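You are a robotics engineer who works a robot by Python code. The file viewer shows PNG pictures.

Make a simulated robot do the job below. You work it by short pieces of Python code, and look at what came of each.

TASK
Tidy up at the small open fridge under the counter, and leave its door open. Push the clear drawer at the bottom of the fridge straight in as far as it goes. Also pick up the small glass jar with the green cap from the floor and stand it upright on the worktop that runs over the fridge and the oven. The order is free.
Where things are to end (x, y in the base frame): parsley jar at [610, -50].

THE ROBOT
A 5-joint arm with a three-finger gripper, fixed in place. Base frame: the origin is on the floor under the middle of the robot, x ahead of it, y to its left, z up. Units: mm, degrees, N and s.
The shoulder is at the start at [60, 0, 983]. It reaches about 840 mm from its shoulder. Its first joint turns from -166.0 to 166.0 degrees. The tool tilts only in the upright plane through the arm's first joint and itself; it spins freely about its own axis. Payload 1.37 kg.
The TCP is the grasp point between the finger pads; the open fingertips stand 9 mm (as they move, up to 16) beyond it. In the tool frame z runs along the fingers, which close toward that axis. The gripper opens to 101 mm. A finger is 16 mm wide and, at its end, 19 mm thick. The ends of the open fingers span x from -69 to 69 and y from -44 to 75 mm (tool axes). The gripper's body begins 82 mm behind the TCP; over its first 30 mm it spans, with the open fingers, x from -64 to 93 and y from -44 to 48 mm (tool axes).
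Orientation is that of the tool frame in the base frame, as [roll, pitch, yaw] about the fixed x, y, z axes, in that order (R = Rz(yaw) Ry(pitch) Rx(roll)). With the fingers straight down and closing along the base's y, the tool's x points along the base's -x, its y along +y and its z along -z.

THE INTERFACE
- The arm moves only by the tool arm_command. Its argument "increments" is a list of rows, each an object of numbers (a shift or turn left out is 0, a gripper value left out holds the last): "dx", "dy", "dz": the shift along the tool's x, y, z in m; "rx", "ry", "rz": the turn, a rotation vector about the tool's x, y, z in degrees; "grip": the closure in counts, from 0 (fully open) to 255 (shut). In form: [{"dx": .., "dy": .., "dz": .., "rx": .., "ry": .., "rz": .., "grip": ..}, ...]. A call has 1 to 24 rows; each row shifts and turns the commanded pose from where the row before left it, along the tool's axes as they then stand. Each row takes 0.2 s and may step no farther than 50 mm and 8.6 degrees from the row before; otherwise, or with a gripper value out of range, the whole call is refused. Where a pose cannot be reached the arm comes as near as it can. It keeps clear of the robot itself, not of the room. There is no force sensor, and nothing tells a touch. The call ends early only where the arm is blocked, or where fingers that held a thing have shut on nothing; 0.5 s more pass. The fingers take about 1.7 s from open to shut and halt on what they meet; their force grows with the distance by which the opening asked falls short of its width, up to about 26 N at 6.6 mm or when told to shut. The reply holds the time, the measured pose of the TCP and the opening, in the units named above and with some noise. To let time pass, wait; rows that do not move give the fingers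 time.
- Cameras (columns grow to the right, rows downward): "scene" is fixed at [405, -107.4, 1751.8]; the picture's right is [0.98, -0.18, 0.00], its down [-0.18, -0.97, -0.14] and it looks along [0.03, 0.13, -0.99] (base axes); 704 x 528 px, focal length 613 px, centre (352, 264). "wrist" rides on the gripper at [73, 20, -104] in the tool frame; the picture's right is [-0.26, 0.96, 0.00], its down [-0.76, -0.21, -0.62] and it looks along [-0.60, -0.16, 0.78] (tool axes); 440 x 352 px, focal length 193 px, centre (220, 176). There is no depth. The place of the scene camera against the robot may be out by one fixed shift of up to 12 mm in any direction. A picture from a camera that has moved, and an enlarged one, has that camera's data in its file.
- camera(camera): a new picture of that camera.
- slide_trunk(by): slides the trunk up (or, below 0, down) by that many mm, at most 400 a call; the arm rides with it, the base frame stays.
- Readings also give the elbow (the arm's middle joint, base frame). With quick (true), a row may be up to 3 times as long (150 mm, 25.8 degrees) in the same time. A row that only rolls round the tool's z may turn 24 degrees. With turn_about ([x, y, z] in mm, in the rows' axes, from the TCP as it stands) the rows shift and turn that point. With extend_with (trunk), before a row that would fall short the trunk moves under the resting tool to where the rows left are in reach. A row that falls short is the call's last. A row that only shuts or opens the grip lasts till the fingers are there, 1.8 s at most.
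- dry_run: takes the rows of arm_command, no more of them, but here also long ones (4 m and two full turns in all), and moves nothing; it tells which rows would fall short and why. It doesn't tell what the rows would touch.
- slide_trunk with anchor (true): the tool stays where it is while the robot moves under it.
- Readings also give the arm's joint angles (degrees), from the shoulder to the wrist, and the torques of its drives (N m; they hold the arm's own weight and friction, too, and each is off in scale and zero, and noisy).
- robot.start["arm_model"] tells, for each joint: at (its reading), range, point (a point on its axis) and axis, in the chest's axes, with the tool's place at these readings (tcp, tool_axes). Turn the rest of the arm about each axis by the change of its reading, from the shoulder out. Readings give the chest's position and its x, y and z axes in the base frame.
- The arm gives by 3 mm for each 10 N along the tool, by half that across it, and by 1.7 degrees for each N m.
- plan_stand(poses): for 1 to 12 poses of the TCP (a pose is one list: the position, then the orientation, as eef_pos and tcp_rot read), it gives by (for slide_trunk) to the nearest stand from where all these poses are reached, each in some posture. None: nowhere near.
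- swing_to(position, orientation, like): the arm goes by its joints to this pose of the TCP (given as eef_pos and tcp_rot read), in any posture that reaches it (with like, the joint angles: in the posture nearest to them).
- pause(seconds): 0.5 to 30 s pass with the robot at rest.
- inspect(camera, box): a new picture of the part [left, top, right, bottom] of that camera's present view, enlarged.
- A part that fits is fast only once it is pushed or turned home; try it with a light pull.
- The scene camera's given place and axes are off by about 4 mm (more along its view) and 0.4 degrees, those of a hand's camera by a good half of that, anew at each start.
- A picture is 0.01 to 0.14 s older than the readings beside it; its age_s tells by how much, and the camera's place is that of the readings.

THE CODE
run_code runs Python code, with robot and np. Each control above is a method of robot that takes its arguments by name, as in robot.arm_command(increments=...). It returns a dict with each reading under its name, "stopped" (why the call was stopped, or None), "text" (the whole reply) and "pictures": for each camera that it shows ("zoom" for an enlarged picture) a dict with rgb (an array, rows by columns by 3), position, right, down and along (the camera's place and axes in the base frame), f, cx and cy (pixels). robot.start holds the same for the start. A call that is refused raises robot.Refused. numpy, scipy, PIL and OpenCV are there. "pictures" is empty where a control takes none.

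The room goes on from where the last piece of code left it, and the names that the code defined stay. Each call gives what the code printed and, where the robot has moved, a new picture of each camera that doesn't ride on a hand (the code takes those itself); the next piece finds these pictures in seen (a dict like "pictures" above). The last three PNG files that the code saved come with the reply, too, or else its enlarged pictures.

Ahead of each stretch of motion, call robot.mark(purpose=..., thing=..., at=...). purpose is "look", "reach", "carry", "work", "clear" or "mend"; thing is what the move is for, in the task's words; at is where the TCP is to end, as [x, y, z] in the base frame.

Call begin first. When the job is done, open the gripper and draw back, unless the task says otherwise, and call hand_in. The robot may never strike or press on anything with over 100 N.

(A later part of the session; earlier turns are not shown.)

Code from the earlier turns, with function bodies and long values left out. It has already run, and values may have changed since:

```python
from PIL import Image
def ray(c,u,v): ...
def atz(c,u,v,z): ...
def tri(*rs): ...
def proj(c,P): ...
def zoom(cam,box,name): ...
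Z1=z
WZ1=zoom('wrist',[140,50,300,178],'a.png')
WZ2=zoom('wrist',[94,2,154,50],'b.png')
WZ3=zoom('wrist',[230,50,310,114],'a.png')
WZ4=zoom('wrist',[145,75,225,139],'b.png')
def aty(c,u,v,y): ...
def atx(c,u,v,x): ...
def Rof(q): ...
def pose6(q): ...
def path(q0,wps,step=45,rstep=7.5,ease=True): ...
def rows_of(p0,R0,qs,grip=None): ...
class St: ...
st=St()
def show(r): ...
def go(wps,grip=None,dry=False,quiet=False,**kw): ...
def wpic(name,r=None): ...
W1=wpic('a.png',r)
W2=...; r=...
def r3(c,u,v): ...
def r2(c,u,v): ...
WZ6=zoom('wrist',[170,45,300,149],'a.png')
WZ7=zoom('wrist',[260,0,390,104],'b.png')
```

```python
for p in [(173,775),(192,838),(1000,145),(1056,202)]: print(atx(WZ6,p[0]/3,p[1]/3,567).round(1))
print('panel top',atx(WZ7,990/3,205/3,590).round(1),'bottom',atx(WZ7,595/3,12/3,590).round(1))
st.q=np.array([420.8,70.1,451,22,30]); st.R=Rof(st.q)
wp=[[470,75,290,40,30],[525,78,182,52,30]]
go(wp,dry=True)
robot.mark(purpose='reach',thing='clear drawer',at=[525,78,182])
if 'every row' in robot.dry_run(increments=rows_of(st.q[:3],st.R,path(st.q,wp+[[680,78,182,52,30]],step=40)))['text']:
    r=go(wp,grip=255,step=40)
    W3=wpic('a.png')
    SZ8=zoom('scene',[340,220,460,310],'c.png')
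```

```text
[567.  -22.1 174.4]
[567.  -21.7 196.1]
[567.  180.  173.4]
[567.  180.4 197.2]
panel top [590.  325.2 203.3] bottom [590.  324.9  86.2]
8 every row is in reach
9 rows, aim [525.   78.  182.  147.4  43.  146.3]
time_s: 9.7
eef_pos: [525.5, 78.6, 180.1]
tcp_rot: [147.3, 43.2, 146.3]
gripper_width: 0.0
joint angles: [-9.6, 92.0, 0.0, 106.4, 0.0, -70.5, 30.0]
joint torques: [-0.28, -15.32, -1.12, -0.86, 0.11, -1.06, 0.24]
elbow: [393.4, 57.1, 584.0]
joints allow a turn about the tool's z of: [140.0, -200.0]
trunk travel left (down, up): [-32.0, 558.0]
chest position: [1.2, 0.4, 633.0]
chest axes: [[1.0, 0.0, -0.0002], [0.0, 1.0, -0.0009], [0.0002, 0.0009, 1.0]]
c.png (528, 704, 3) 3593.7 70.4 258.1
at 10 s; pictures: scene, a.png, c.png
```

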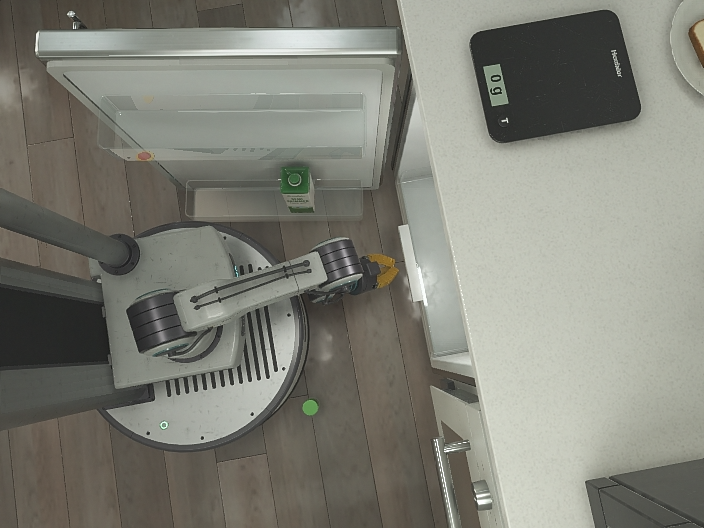

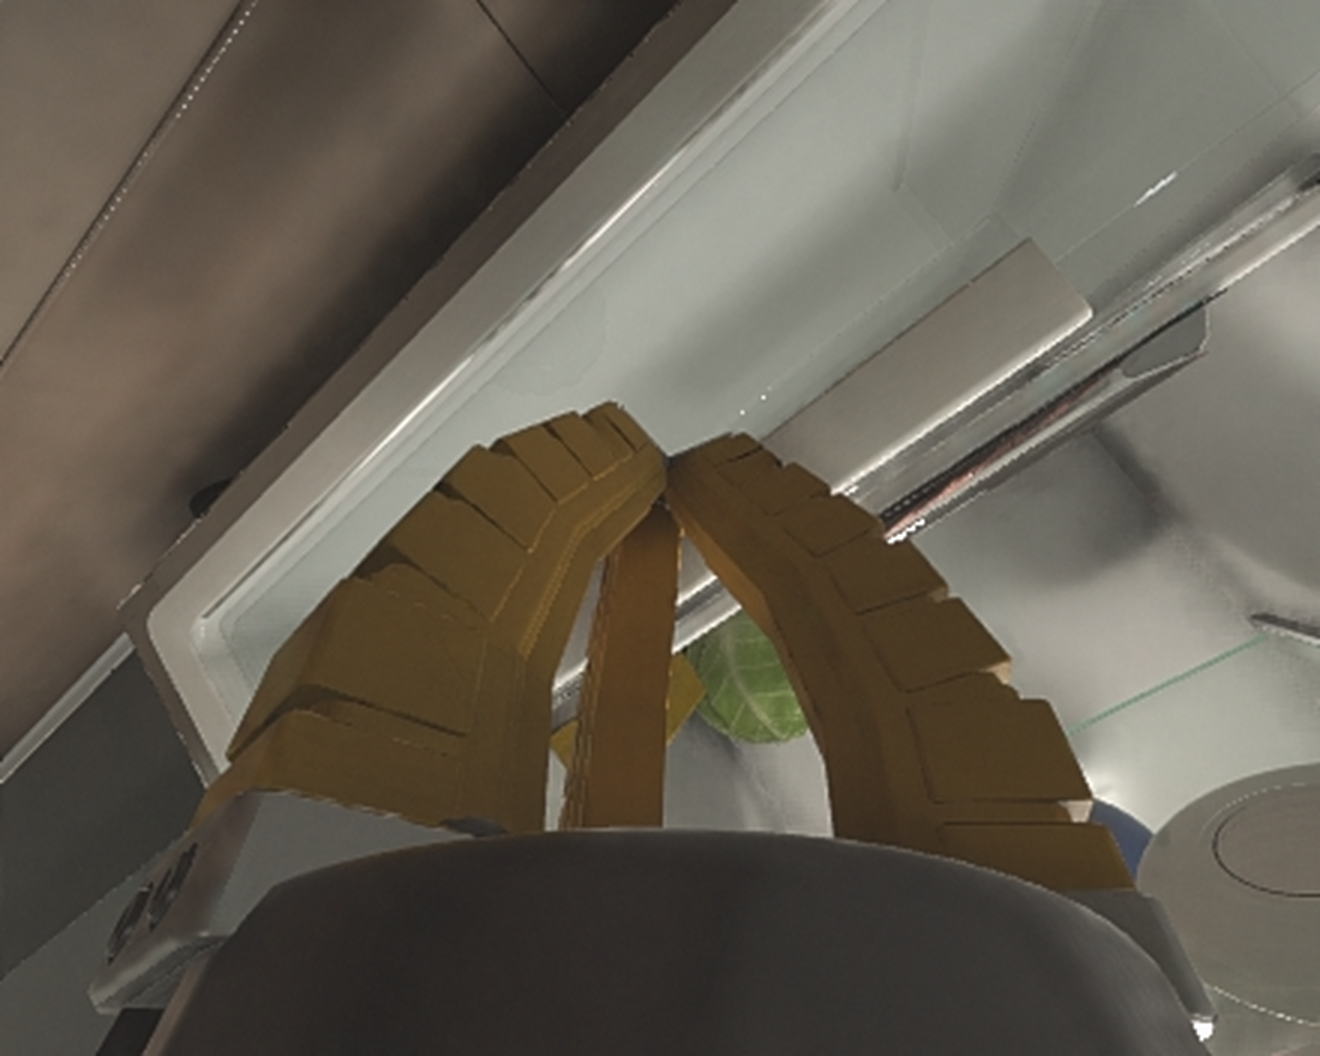

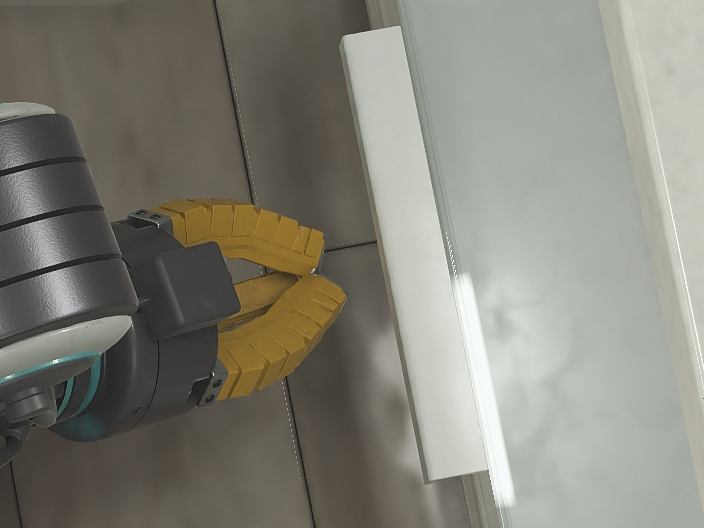

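```python
print('handle +y top',tri(r3(W3,1091,314),r3(WZ6,1056,202)),'bottom',tri(r3(W3,1030,238),r3(WZ6,1000,145)))
robot.mark(purpose='work',thing='clear drawer',at=[660,78,180])
def line(xs,grip=None):
    qs=np.array(xs,float); rows=rows_of(st.q[:3],st.R,qs,grip)
    r=robot.arm_command(increments=rows); st.q=qs[-1].copy(); st.R=Rof(st.q); st.r=r
    print('aim',st.q.round(1)); show(r); return r
r=line([[x,78,181.5,52,30] for x in (534,543,551,561,574,588,602,616,628,638,645,650)])
W4=wpic('a.png')
SZ9=zoom('scene',[370,210,490,300],'c.png')
```

```text
handle +y top (array([565.2, 179.1, 200.1]), [0.8, 0.8]) bottom (array([564.5, 179. , 177.2]), [0.3, 0.3])
aim [650.   78.  181.5  52.   30. ]
{'stopped': None, 'time_s': 12.4, 'eef_pos': [649.0, 78.6, 180.0], 'tcp_rot': [147.7, 42.9, 144.7], 'gripper_width': 0.0, 'joint angles': [-7.6, 92.8, 0.0, 78.9, 0.0, -43.5, 29.9], 'joint torques': [1.47, -19.82, -0.65, -5.27, 0.1, -1.68, 0.19], 'elbow': [389.1, 41.7, 583.3], 'chest position': [1.3, 0.4, 633.0]}
c.png (528, 704, 3) 3593.7 -105.6 316.8
at 12 s; pictures: scene, a.png, c.png
```

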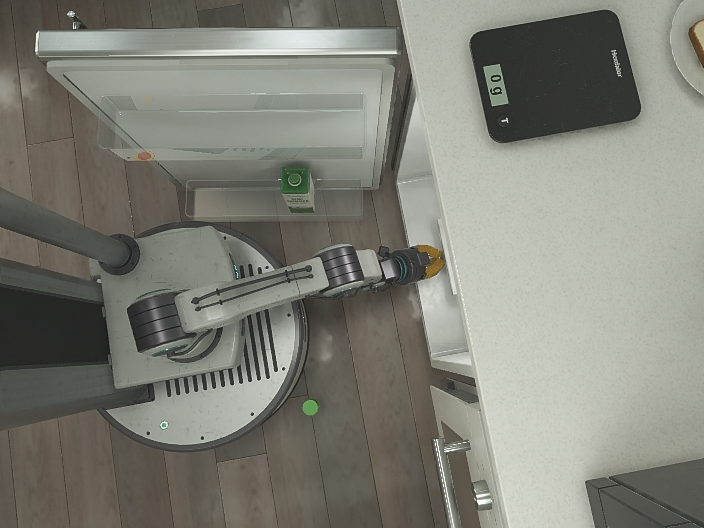

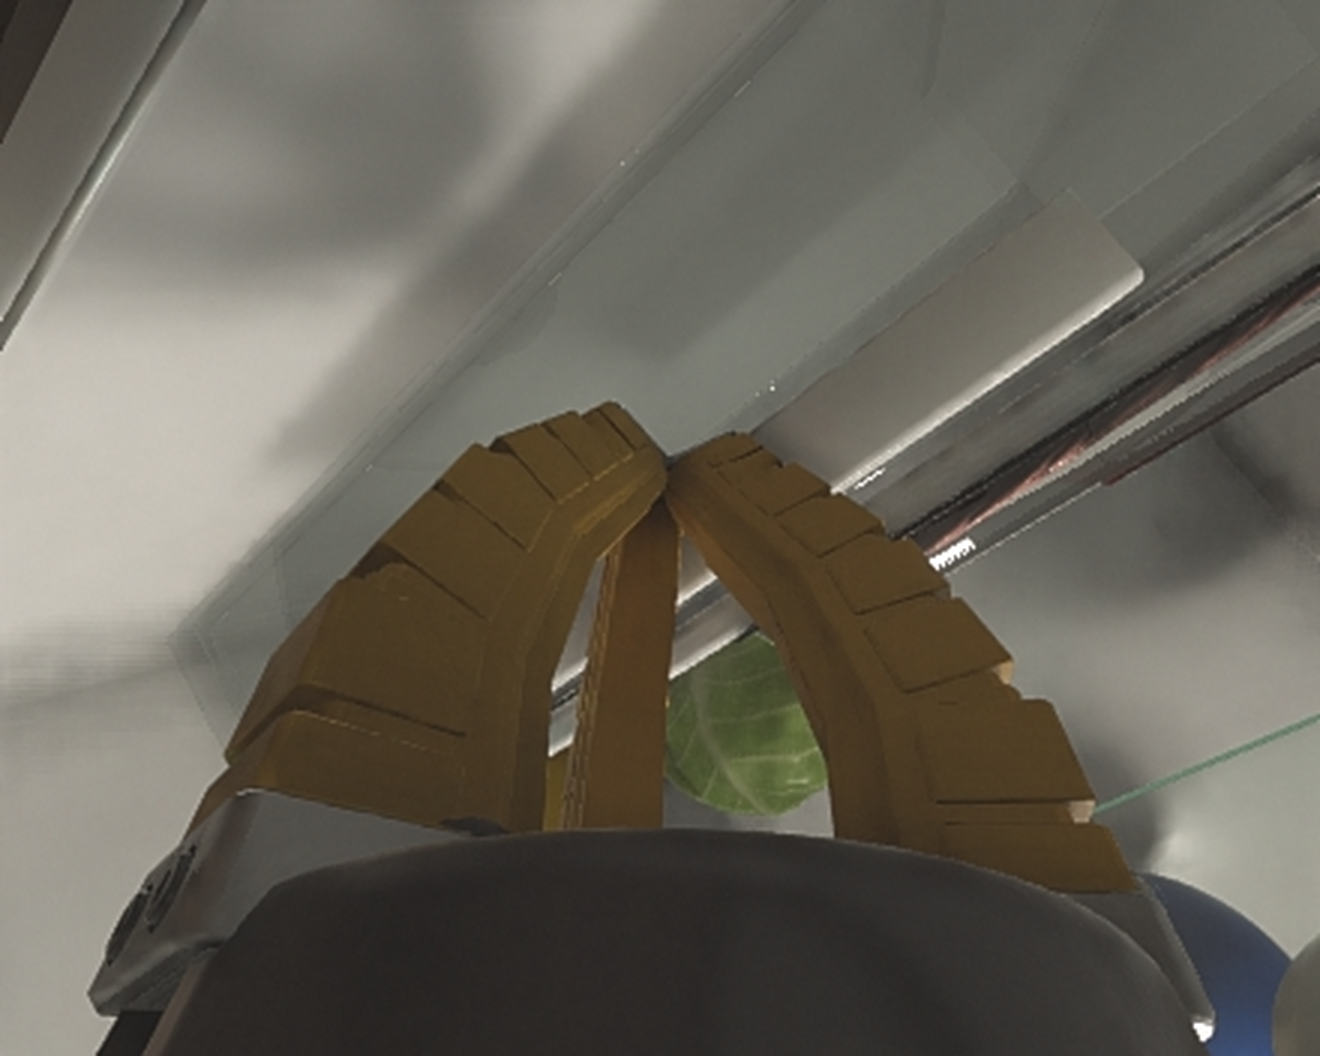

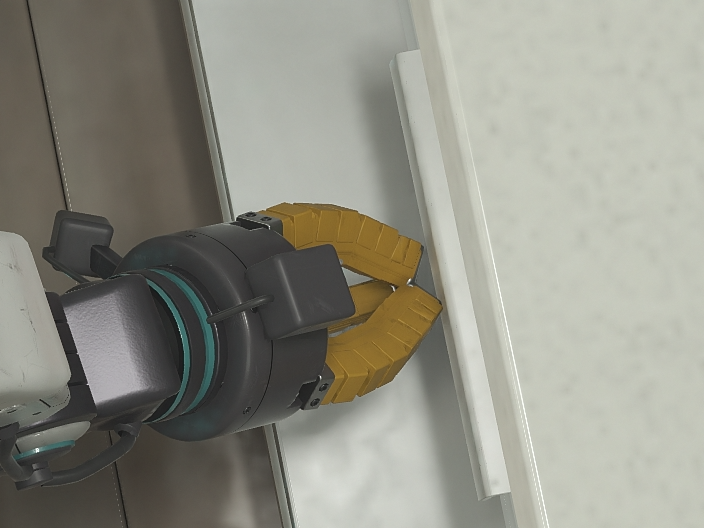

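```python
print('scene handle before',atz(SZ8,427,482,197).round(1),'now',atz(SZ9,487,496,197).round(1))
print('wrist handle now',aty(W4,1143/3,276/3,179).round(1))
for x0 in (650,658,666):
    r=line([[x,78,181.5,52,30] for x in (x0+4,x0+8)])
    if r['stopped'] or st.q[0]-r['eef_pos'][0]>2.6 or r['joint torques'][3]<-9: break
W5=wpic('a.png')
SZ10=zoom('scene',[370,210,490,300],'c.png')
```

```text
scene handle before [578.3 -20.9 197. ] now [682.8 -20.7 197. ]
wrist handle now [668.2 179.  198.7]
aim [658.   78.  181.5  52.   30. ]
{'stopped': None, 'time_s': 13.1, 'eef_pos': [655.2, 77.8, 179.4], 'tcp_rot': [147.6, 43.0, 144.6], 'gripper_width': 0.0, 'joint angles': [-7.5, 93.2, 0.0, 76.8, 0.0, -41.8, 29.9], 'joint torques': [1.67, -19.57, -0.59, -4.74, 0.02, -1.76, 0.22], 'elbow': [393.0, 45.3, 580.6], 'chest position': [1.1, 0.4, 633.1]}
c.png (528, 704, 3) 3593.7 -105.6 316.8
at 13 s; pictures: scene, a.png, c.png
```

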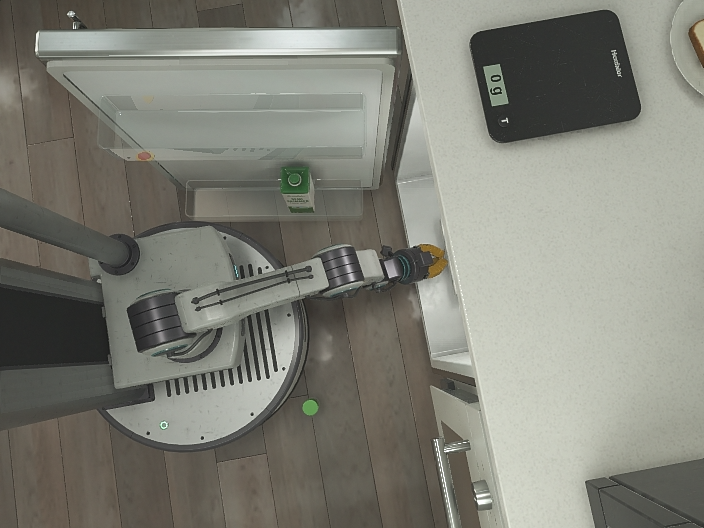

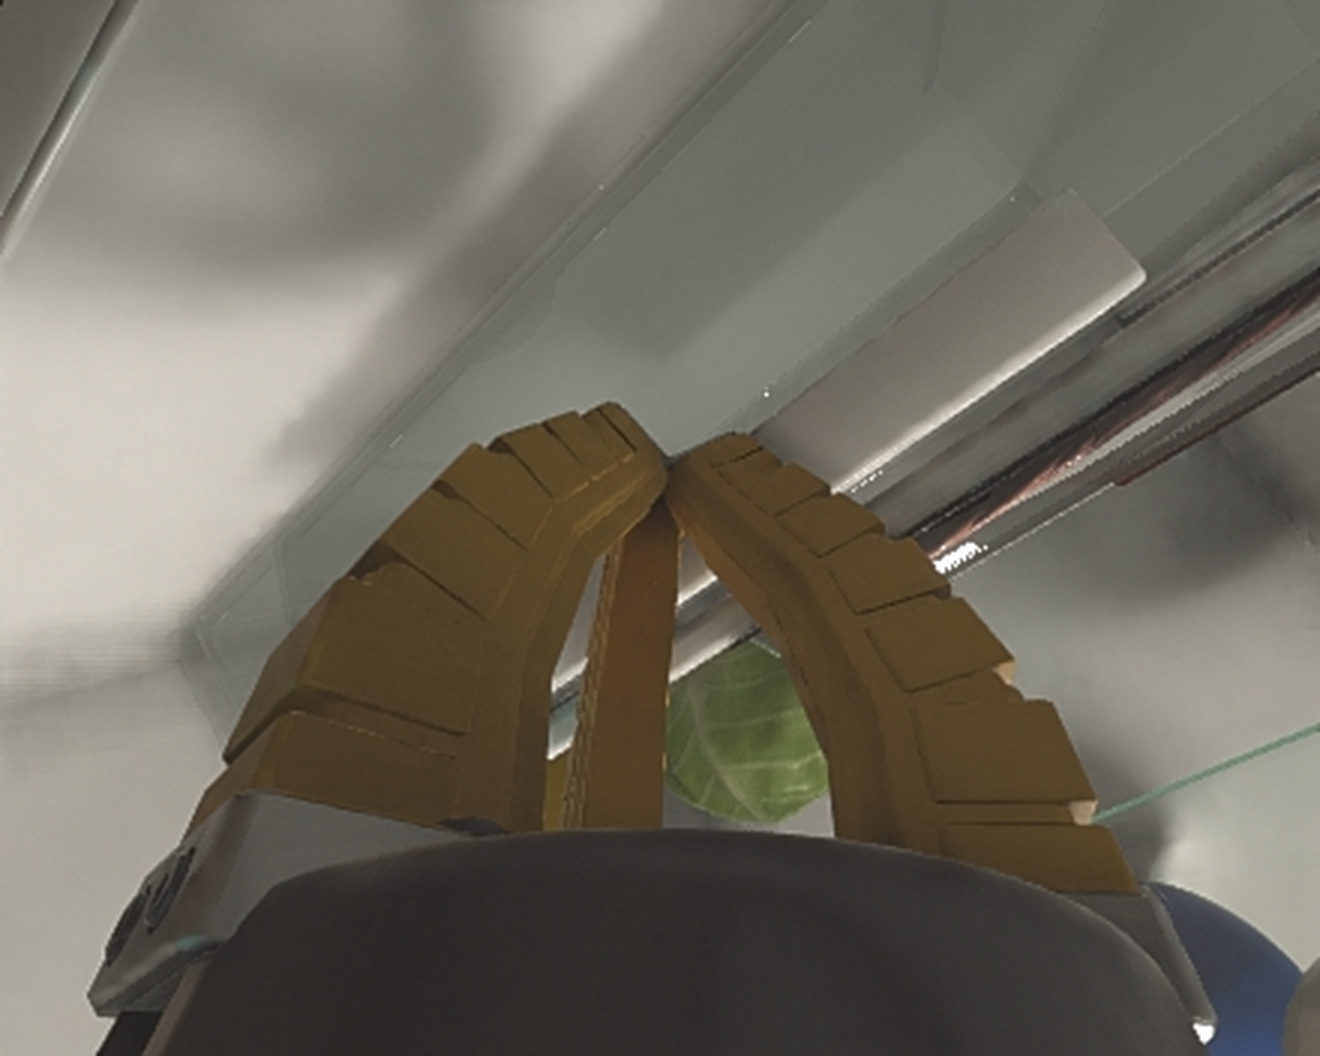

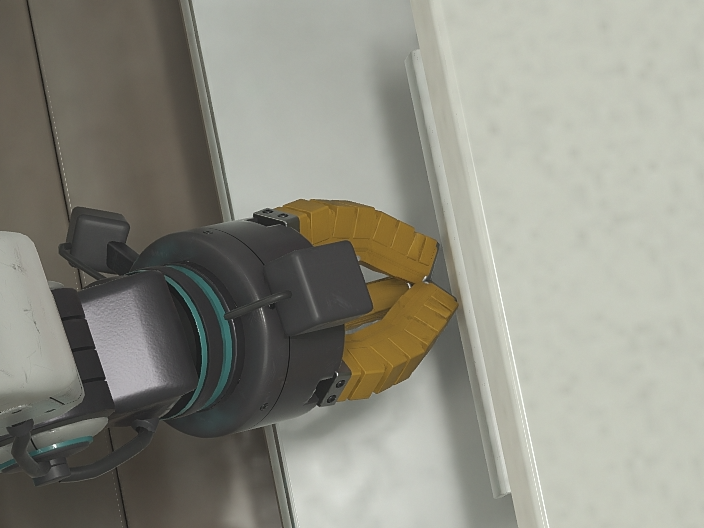

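```python
r=line([[x,78,181.5,52,30] for x in (662,666)])
W6=wpic('a.png')
SZ11=zoom('scene',[370,210,490,300],'c.png')
```

```text
aim [666.   78.  181.5  52.   30. ]
{'stopped': None, 'time_s': 13.7, 'eef_pos': [655.2, 78.4, 179.0], 'tcp_rot': [147.4, 42.9, 144.1], 'gripper_width': 0.0, 'joint angles': [-7.4, 93.5, 0.0, 76.1, 0.0, -41.5, 30.2], 'joint torques': [6.38, -23.23, -0.75, -9.71, 0.07, -2.91, 0.31], 'elbow': [390.5, 41.3, 578.8], 'chest position': [0.5, 1.0, 632.9]}
c.png (528, 704, 3) 3593.7 -105.6 316.8
at 14 s; pictures: scene, a.png, c.png
```

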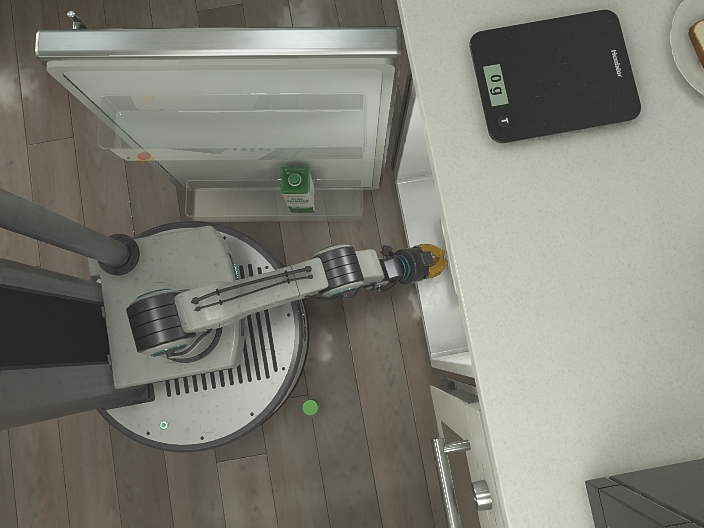

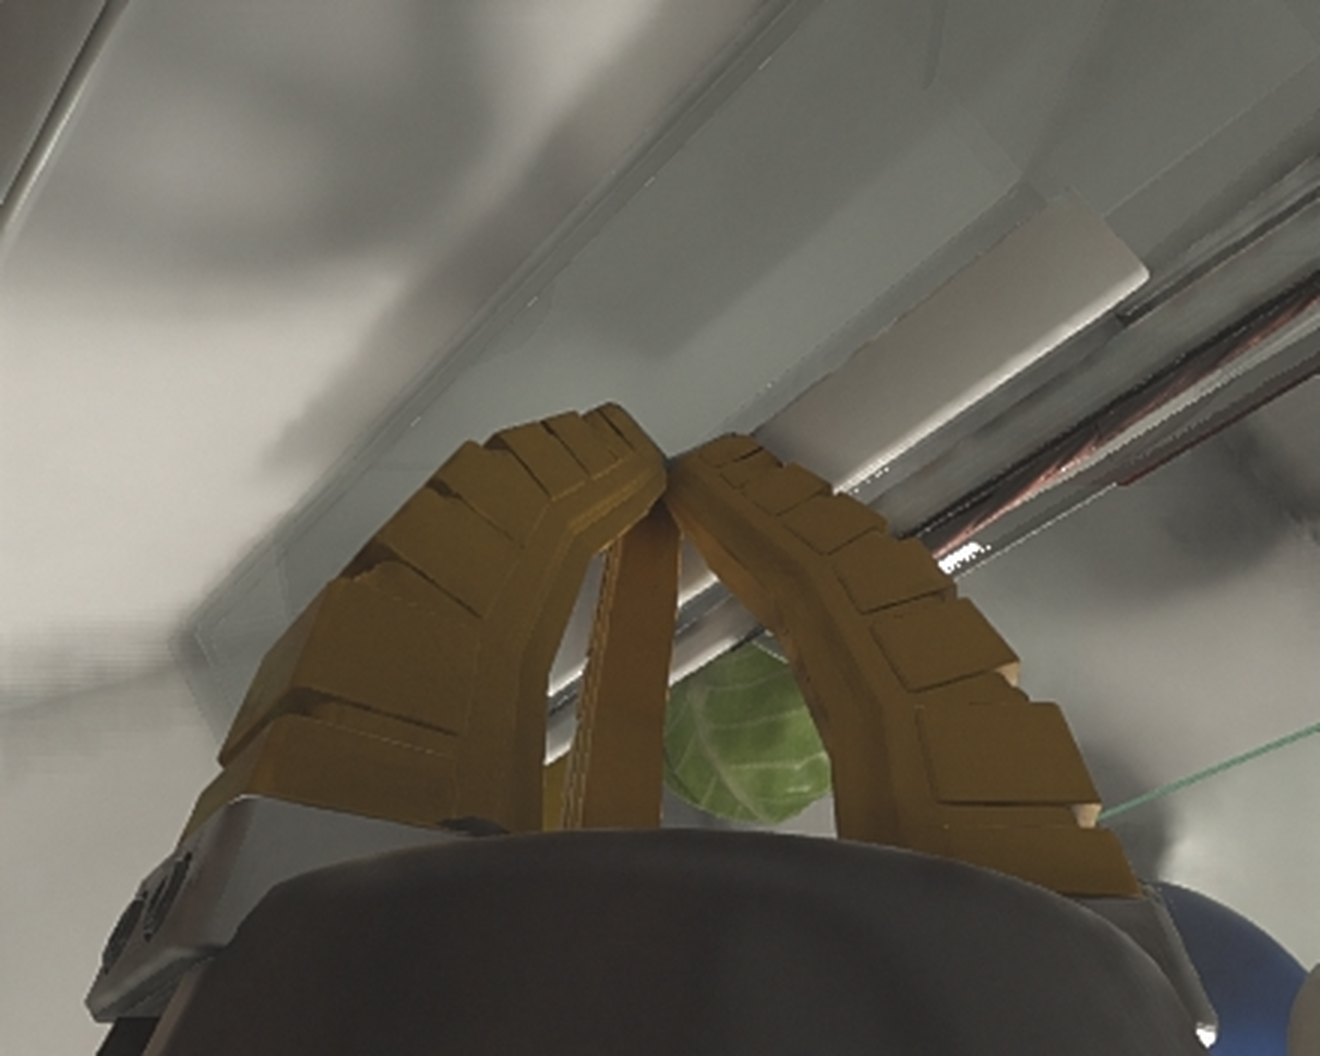

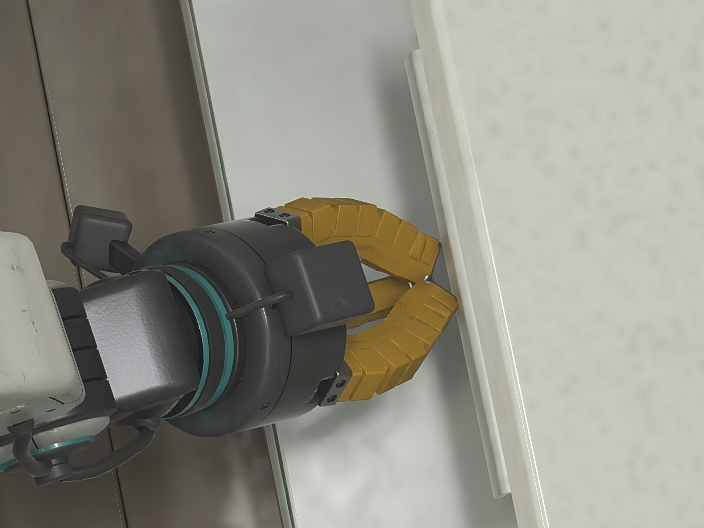

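```python
import cv2
def capfit(c,z,pts):
    P=np.array([atz(c,u,v,z)[:2] for u,v in pts]);A=np.c_[2*P,np.ones(len(P))];s=np.linalg.lstsq(A,(P**2).sum(1),rcond=None)[0]
    return s[:2].round(1),round(float(2*np.sqrt(s[2]+s[0]**2+s[1]**2)),1)
for z_ in (85,100,115):
    print(z_,'scene',capfit(Z1,z_,[(309,279),(399,279),(354,234),(354,325)]),'wrist',atz(WZ2,206,177,z_).round(1))
print('bottom scene',capfit(Z1,0,[(345,224),(370,215),(400,227),(413,258),(405,283)]),'wrist',capfit(WZ2,0,[(255,138),(280,151),(295,182),(288,205),(272,212)]))
wp=[[600,78,184,50,30],[530,55,198,38,36],[440,-85,215,13,56],[335,-200,208,1,76],[255,-242,172,0,82]]
go(wp,dry=True)
go(wp+[[253,-240,75,0,82]],dry=True)
qs=path(st.q,wp)
for q in qs:
    R=Rof(q); pts=[q[:3]-R[:,2]*d for d in (0,82,160,235)]
    print(q.round(),[round(float(np.hypot(max(0,np.hypot(p[0],p[1])-278),max(0,p[2]-265)))) for p in pts])
```

```text
85 scene (array([ 267.5, -239.9]), 40.6) wrist [ 250.9 -248.4   85. ]
100 scene (array([ 268.7, -238.7]), 40.2) wrist [ 252.3 -242.6  100. ]
115 scene (array([ 269.9, -237.5]), 39.9) wrist [ 253.8 -236.7  115. ]
bottom scene (array([ 270. , -238.3]), 40.4) wrist (array([ 253. , -241.2]), 41.2)
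20 every row is in reach
22 every row is in reach
[644.  78. 182.  52.  30.] [371, 306, 246, 196]
[600.  78. 184.  50.  30.] [327, 264, 206, 163]
[560.  70. 191.  45.  32.] [286, 229, 179, 153]
[532.  56. 198.  39.  36.] [257, 206, 168, 161]
[511.  38. 202.  33.  39.] [234, 189, 163, 170]
[495.  17. 206.  29.  42.] [217, 178, 163, 181]
[482.  -6. 209.  24.  45.] [204, 171, 165, 191]
[471. -30. 212.  21.  48.] [193, 166, 168, 201]
[459. -54. 214.  17.  52.] [184, 162, 171, 208]
[446. -77. 215.  14.  55.] [174, 157, 172, 213]
[430. -98. 215.  11.  58.] [163, 150, 170, 215]
[ 415. -117.  215.    9.   61.] [153, 144, 168, 216]
[ 400. -136.  214.    6.   65.] [145, 139, 166, 217]
[ 384. -155.  213.    4.   68.] [136, 133, 164, 217]
[ 367. -173.  211.    3.   72.] [127, 127, 160, 215]
[ 347. -191.  209.    1.   75.] [118, 119, 154, 211]
[ 323. -208.  205.    1.   77.] [106, 108, 145, 204]
[ 296. -223.  194.    0.   79.] [93, 93, 128, 188]
[ 267. -237.  178.    0.   81.] [79, 79, 108, 168]
[ 255. -242.  172.   -0.   82.] [74, 74, 99, 160]
at 14 s; pictures: scene
```

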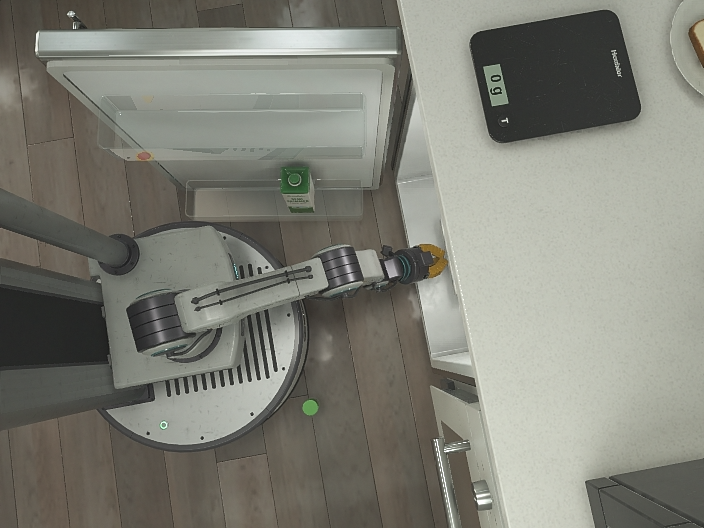

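```python
robot.mark(purpose='clear',thing='clear drawer',at=[560,72,190])
r=go([[620,78,183,51,30],[560,72,190,45,32]])
W7=wpic('b.png')
if r['stopped'] is None:
    robot.mark(purpose='reach',thing='small glass jar with the green cap',at=[253,-241,75])
    r=go([[450,-75,212,15,55],[335,-200,205,1,76],[254,-241.5,165,0,82]],grip=lambda i,n:65 if i>=3 else None,rstep=8.2)
    W8=wpic('a.png')
    SZ12=zoom('scene',[370,210,490,300],'c.png')
```

```text
4 rows, aim [560.   72.  190.  152.1  36.8 146.7]
time_s: 14.9
eef_pos: [560.8, 73.2, 187.9]
tcp_rot: [151.8, 36.9, 146.5]
gripper_width: 0.0
joint angles: [-8.2, 86.3, 0.0, 101.3, 0.0, -52.8, 32.2]
joint torques: [-0.62, -16.51, -0.7, -1.81, -0.03, -0.91, 0.2]
elbow: [397.9, 49.7, 614.5]
joints allow a turn about the tool's z of: [140.0, -200.0]
trunk travel left (down, up): [-32.0, 558.0]
chest position: [0.4, -0.3, 632.2]
chest axes: [[1.0, 0.0, -0.0003], [0.0, 1.0, -0.0009], [0.0003, 0.0009, 1.0]]
16 rows, aim [ 254.  -241.5  165.   180.     0.    46.7]
time_s: 18.4
eef_pos: [254.6, -240.8, 162.6]
tcp_rot: [-180.0, -0.1, 46.7]
gripper_width: 73.9
joint angles: [51.2, 79.1, 0.0, 114.8, 0.0, -13.9, 82.1]
joint torques: [-0.47, -14.28, -0.73, -0.71, 0.08, 0.02, 0.22]
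elbow: [272.7, -260.8, 664.1]
joints allow a turn about the tool's z of: [30.0, -30.0]
trunk travel left (down, up): [-32.0, 558.0]
chest position: [-0.2, -0.3, 633.3]
chest axes: [[1.0, 0.0001, 0.0003], [-0.0001, 1.0, 0.0003], [-0.0003, -0.0003, 1.0]]
c.png (528, 704, 3) 3593.7 -105.6 316.8
at 18 s; pictures: scene, b.png, a.png, c.png
```

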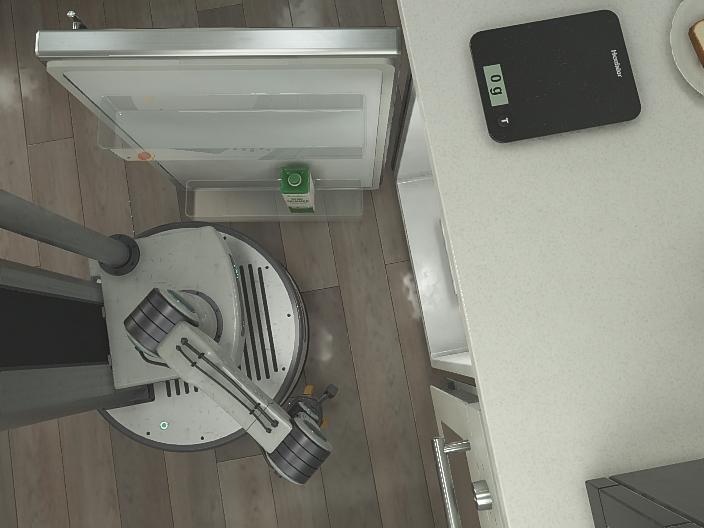

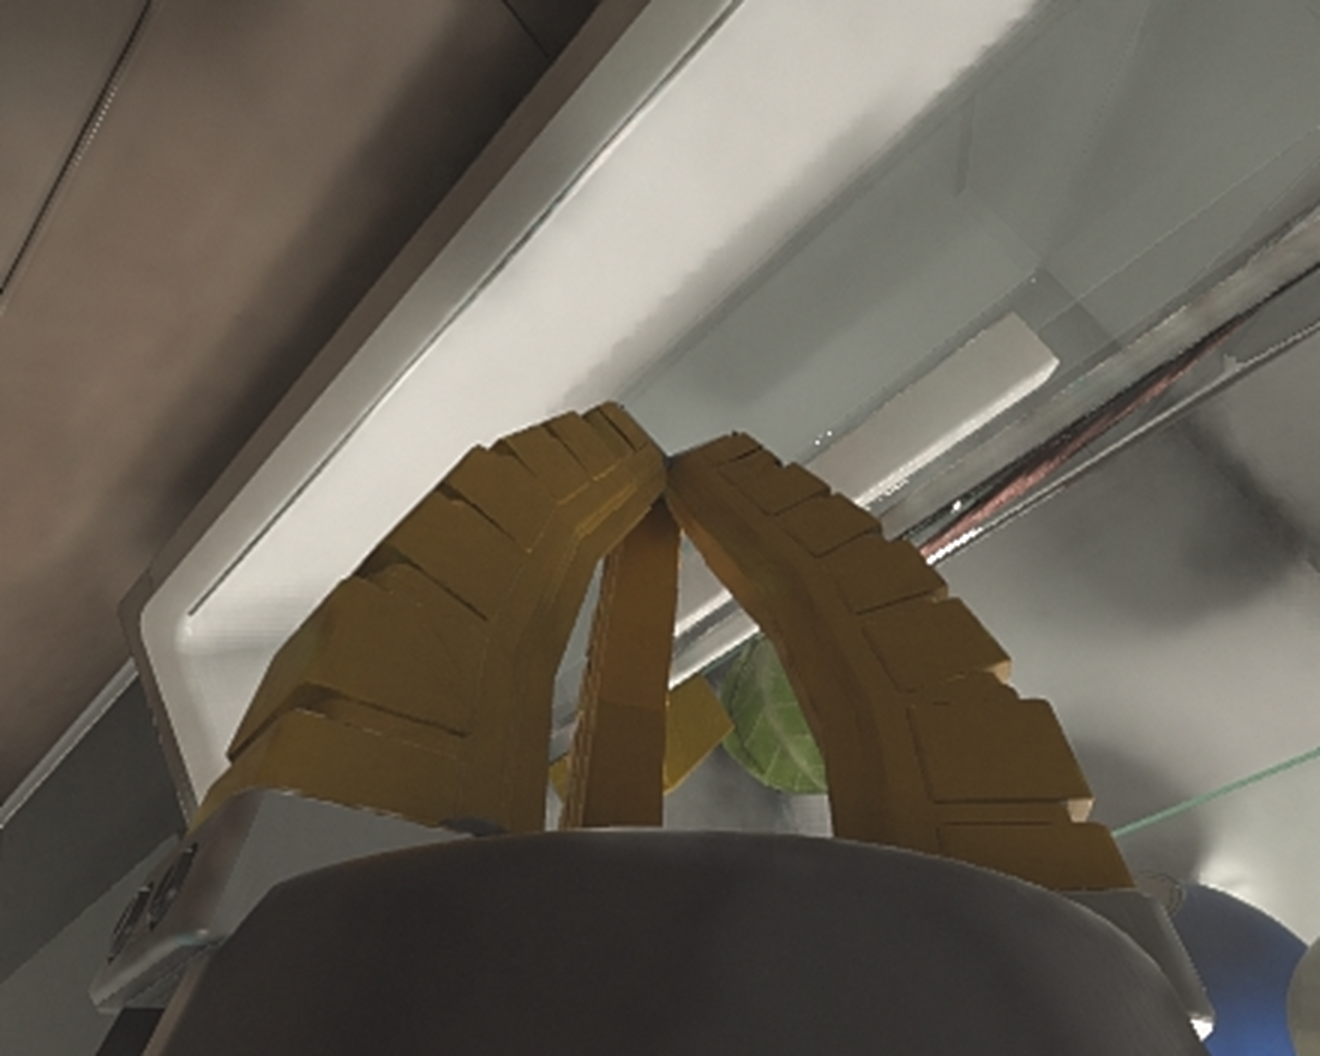

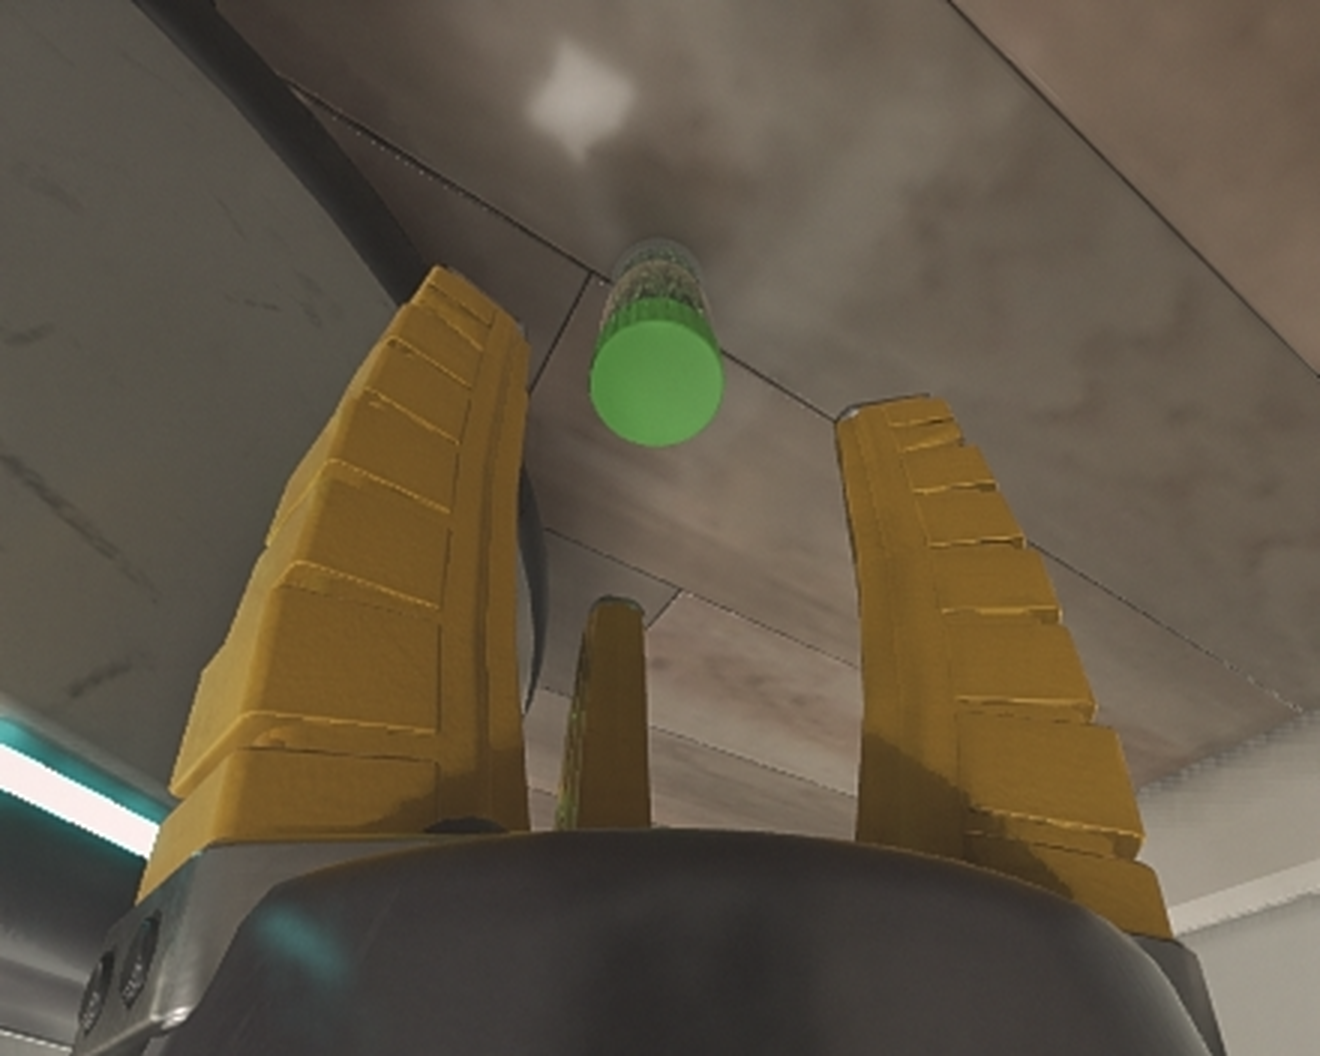

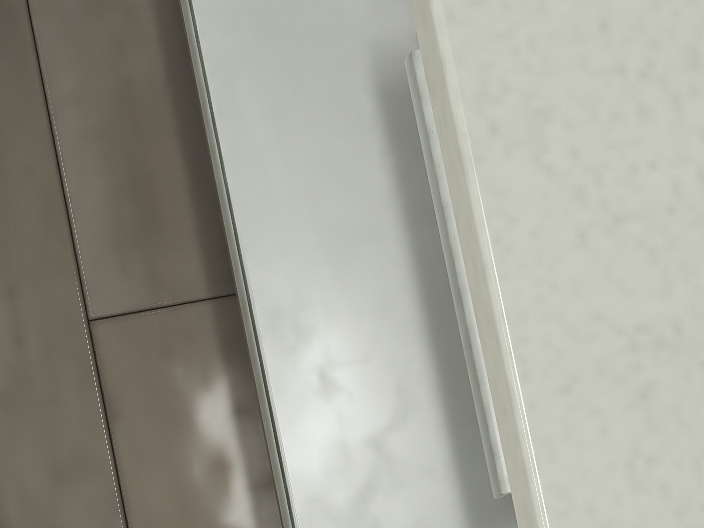

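```python
WZ8=zoom('wrist',[170,72,270,152],'a.png'); Image.open('a.png').resize((1320,1056),Image.LANCZOS).save('a.png')
for z_ in (90,95,100,105,110):
    print(z_,capfit(W8,z_,np.array([(590,380),(724,380),(657,320),(657,446)])/3))
print('bottom',capfit(W8,0,np.array([(611,278),(625,251),(657,238),(688,250),(704,277)])/3))
print('j1',atz(W8,591/3,270/3,0).round(1))
print(tri(r3(W8,657,386),ray(WZ2,206,177)))
go([[253,-241,70,0,82]],dry=True)
```

```text
a.png (352, 440, 3) 848.8 220.0 457.6
90 (array([ 246.8, -243.4]), 44.0)
95 (array([ 248.8, -242.2]), 42.8)
100 (array([ 250.8, -241.1]), 41.6)
105 (array([ 252.8, -239.9]), 40.3)
110 (array([ 254.7, -238.7]), 39.1)
bottom (array([ 251. , -240.6]), 42.2)
j1 [ 243.1 -211.5    0. ]
(array([ 253.1, -239.9,  105.5]), [0.5, 0.5])
4 every row is in reach
at 18 s; pictures: scene, a.png
```

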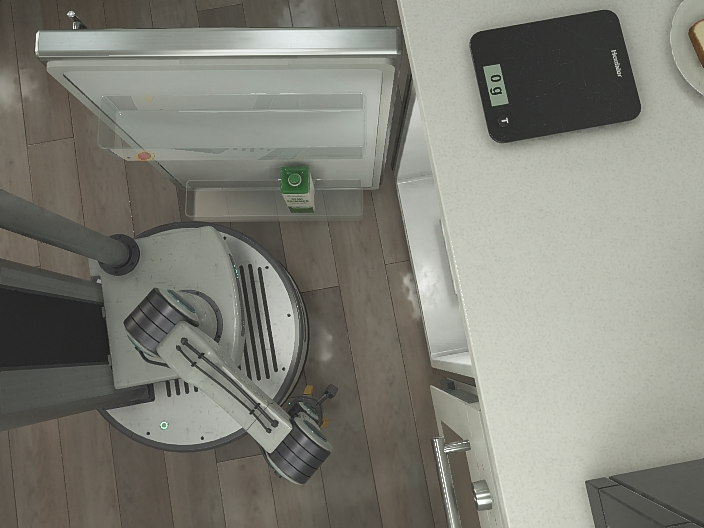

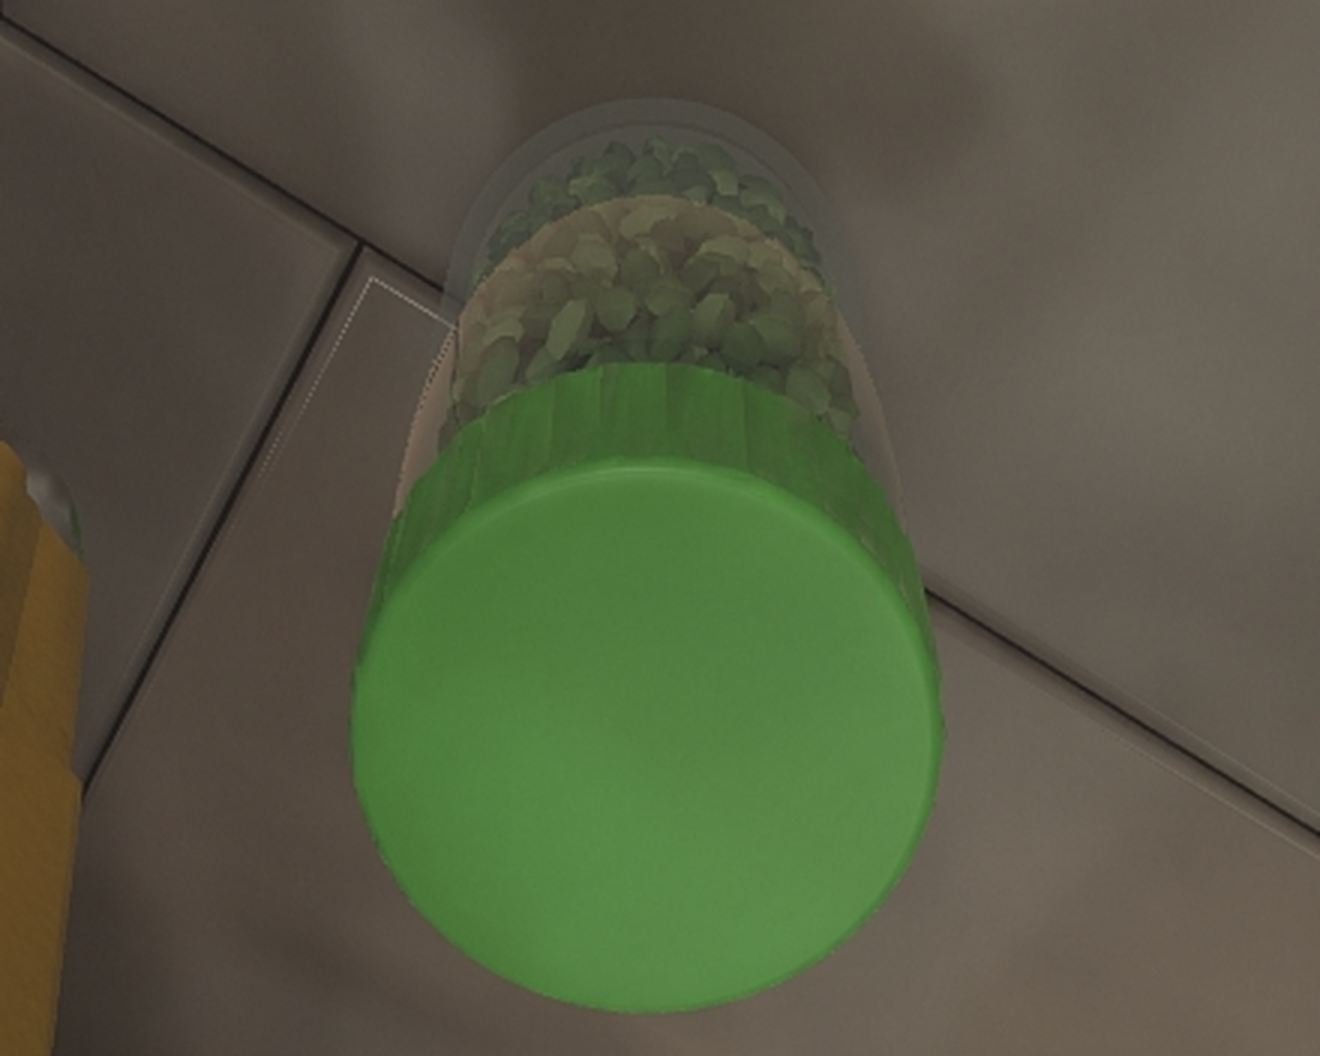

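```python
robot.mark(purpose='reach',thing='small glass jar with the green cap',at=[251,-241,68])
qs=np.array([[253,-241.4,152,0,82],[251.5,-241.3,128,0,82],[251,-241.3,103,0,82],[251,-241.3,82,0,82],[251,-241.3,70,0,82]],float)
d=robot.dry_run(increments=rows_of(st.q[:3],st.R,qs))['text']; print(d)
if 'every row' in d:
    r=line(qs)
    W9=wpic('b.png')
    if r['stopped'] is None and np.linalg.norm(np.array(r['eef_pos'])-[251.5,-240.6,68])<3:
        r=robot.arm_command(increments=[{'grip':255}]); show(r); rg=r
        W10=wpic('a.png')
```

```text
every row is in reach
aim [ 251.  -241.3   70.     0.    82. ]
{'stopped': None, 'time_s': 19.8, 'eef_pos': [250.3, -239.2, 68.2], 'tcp_rot': [-180.0, 0.0, 46.3], 'gripper_width': 73.9, 'joint angles': [51.5, 95.1, 0.0, 98.2, 0.0, -13.3, 82.2], 'joint torques': [0.75, -14.2, -0.61, -0.19, 0.05, -0.1, 0.22], 'elbow': [266.0, -259.2, 563.7], 'chest position': [-0.2, -0.3, 633.3]}
{'stopped': None, 'time_s': 21.6, 'eef_pos': [250.7, -239.2, 70.2], 'tcp_rot': [-179.9, 0.0, 46.3], 'gripper_width': 32.2, 'joint angles': [51.5, 94.9, 0.0, 98.4, 0.0, -13.2, 82.2], 'joint torques': [-0.13, -13.91, -0.52, -0.33, 0.13, -0.18, 0.2], 'elbow': [268.5, -262.3, 567.6], 'chest position': [-0.3, -0.2, 633.3]}
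at 22 s; pictures: scene, b.png, a.png
```

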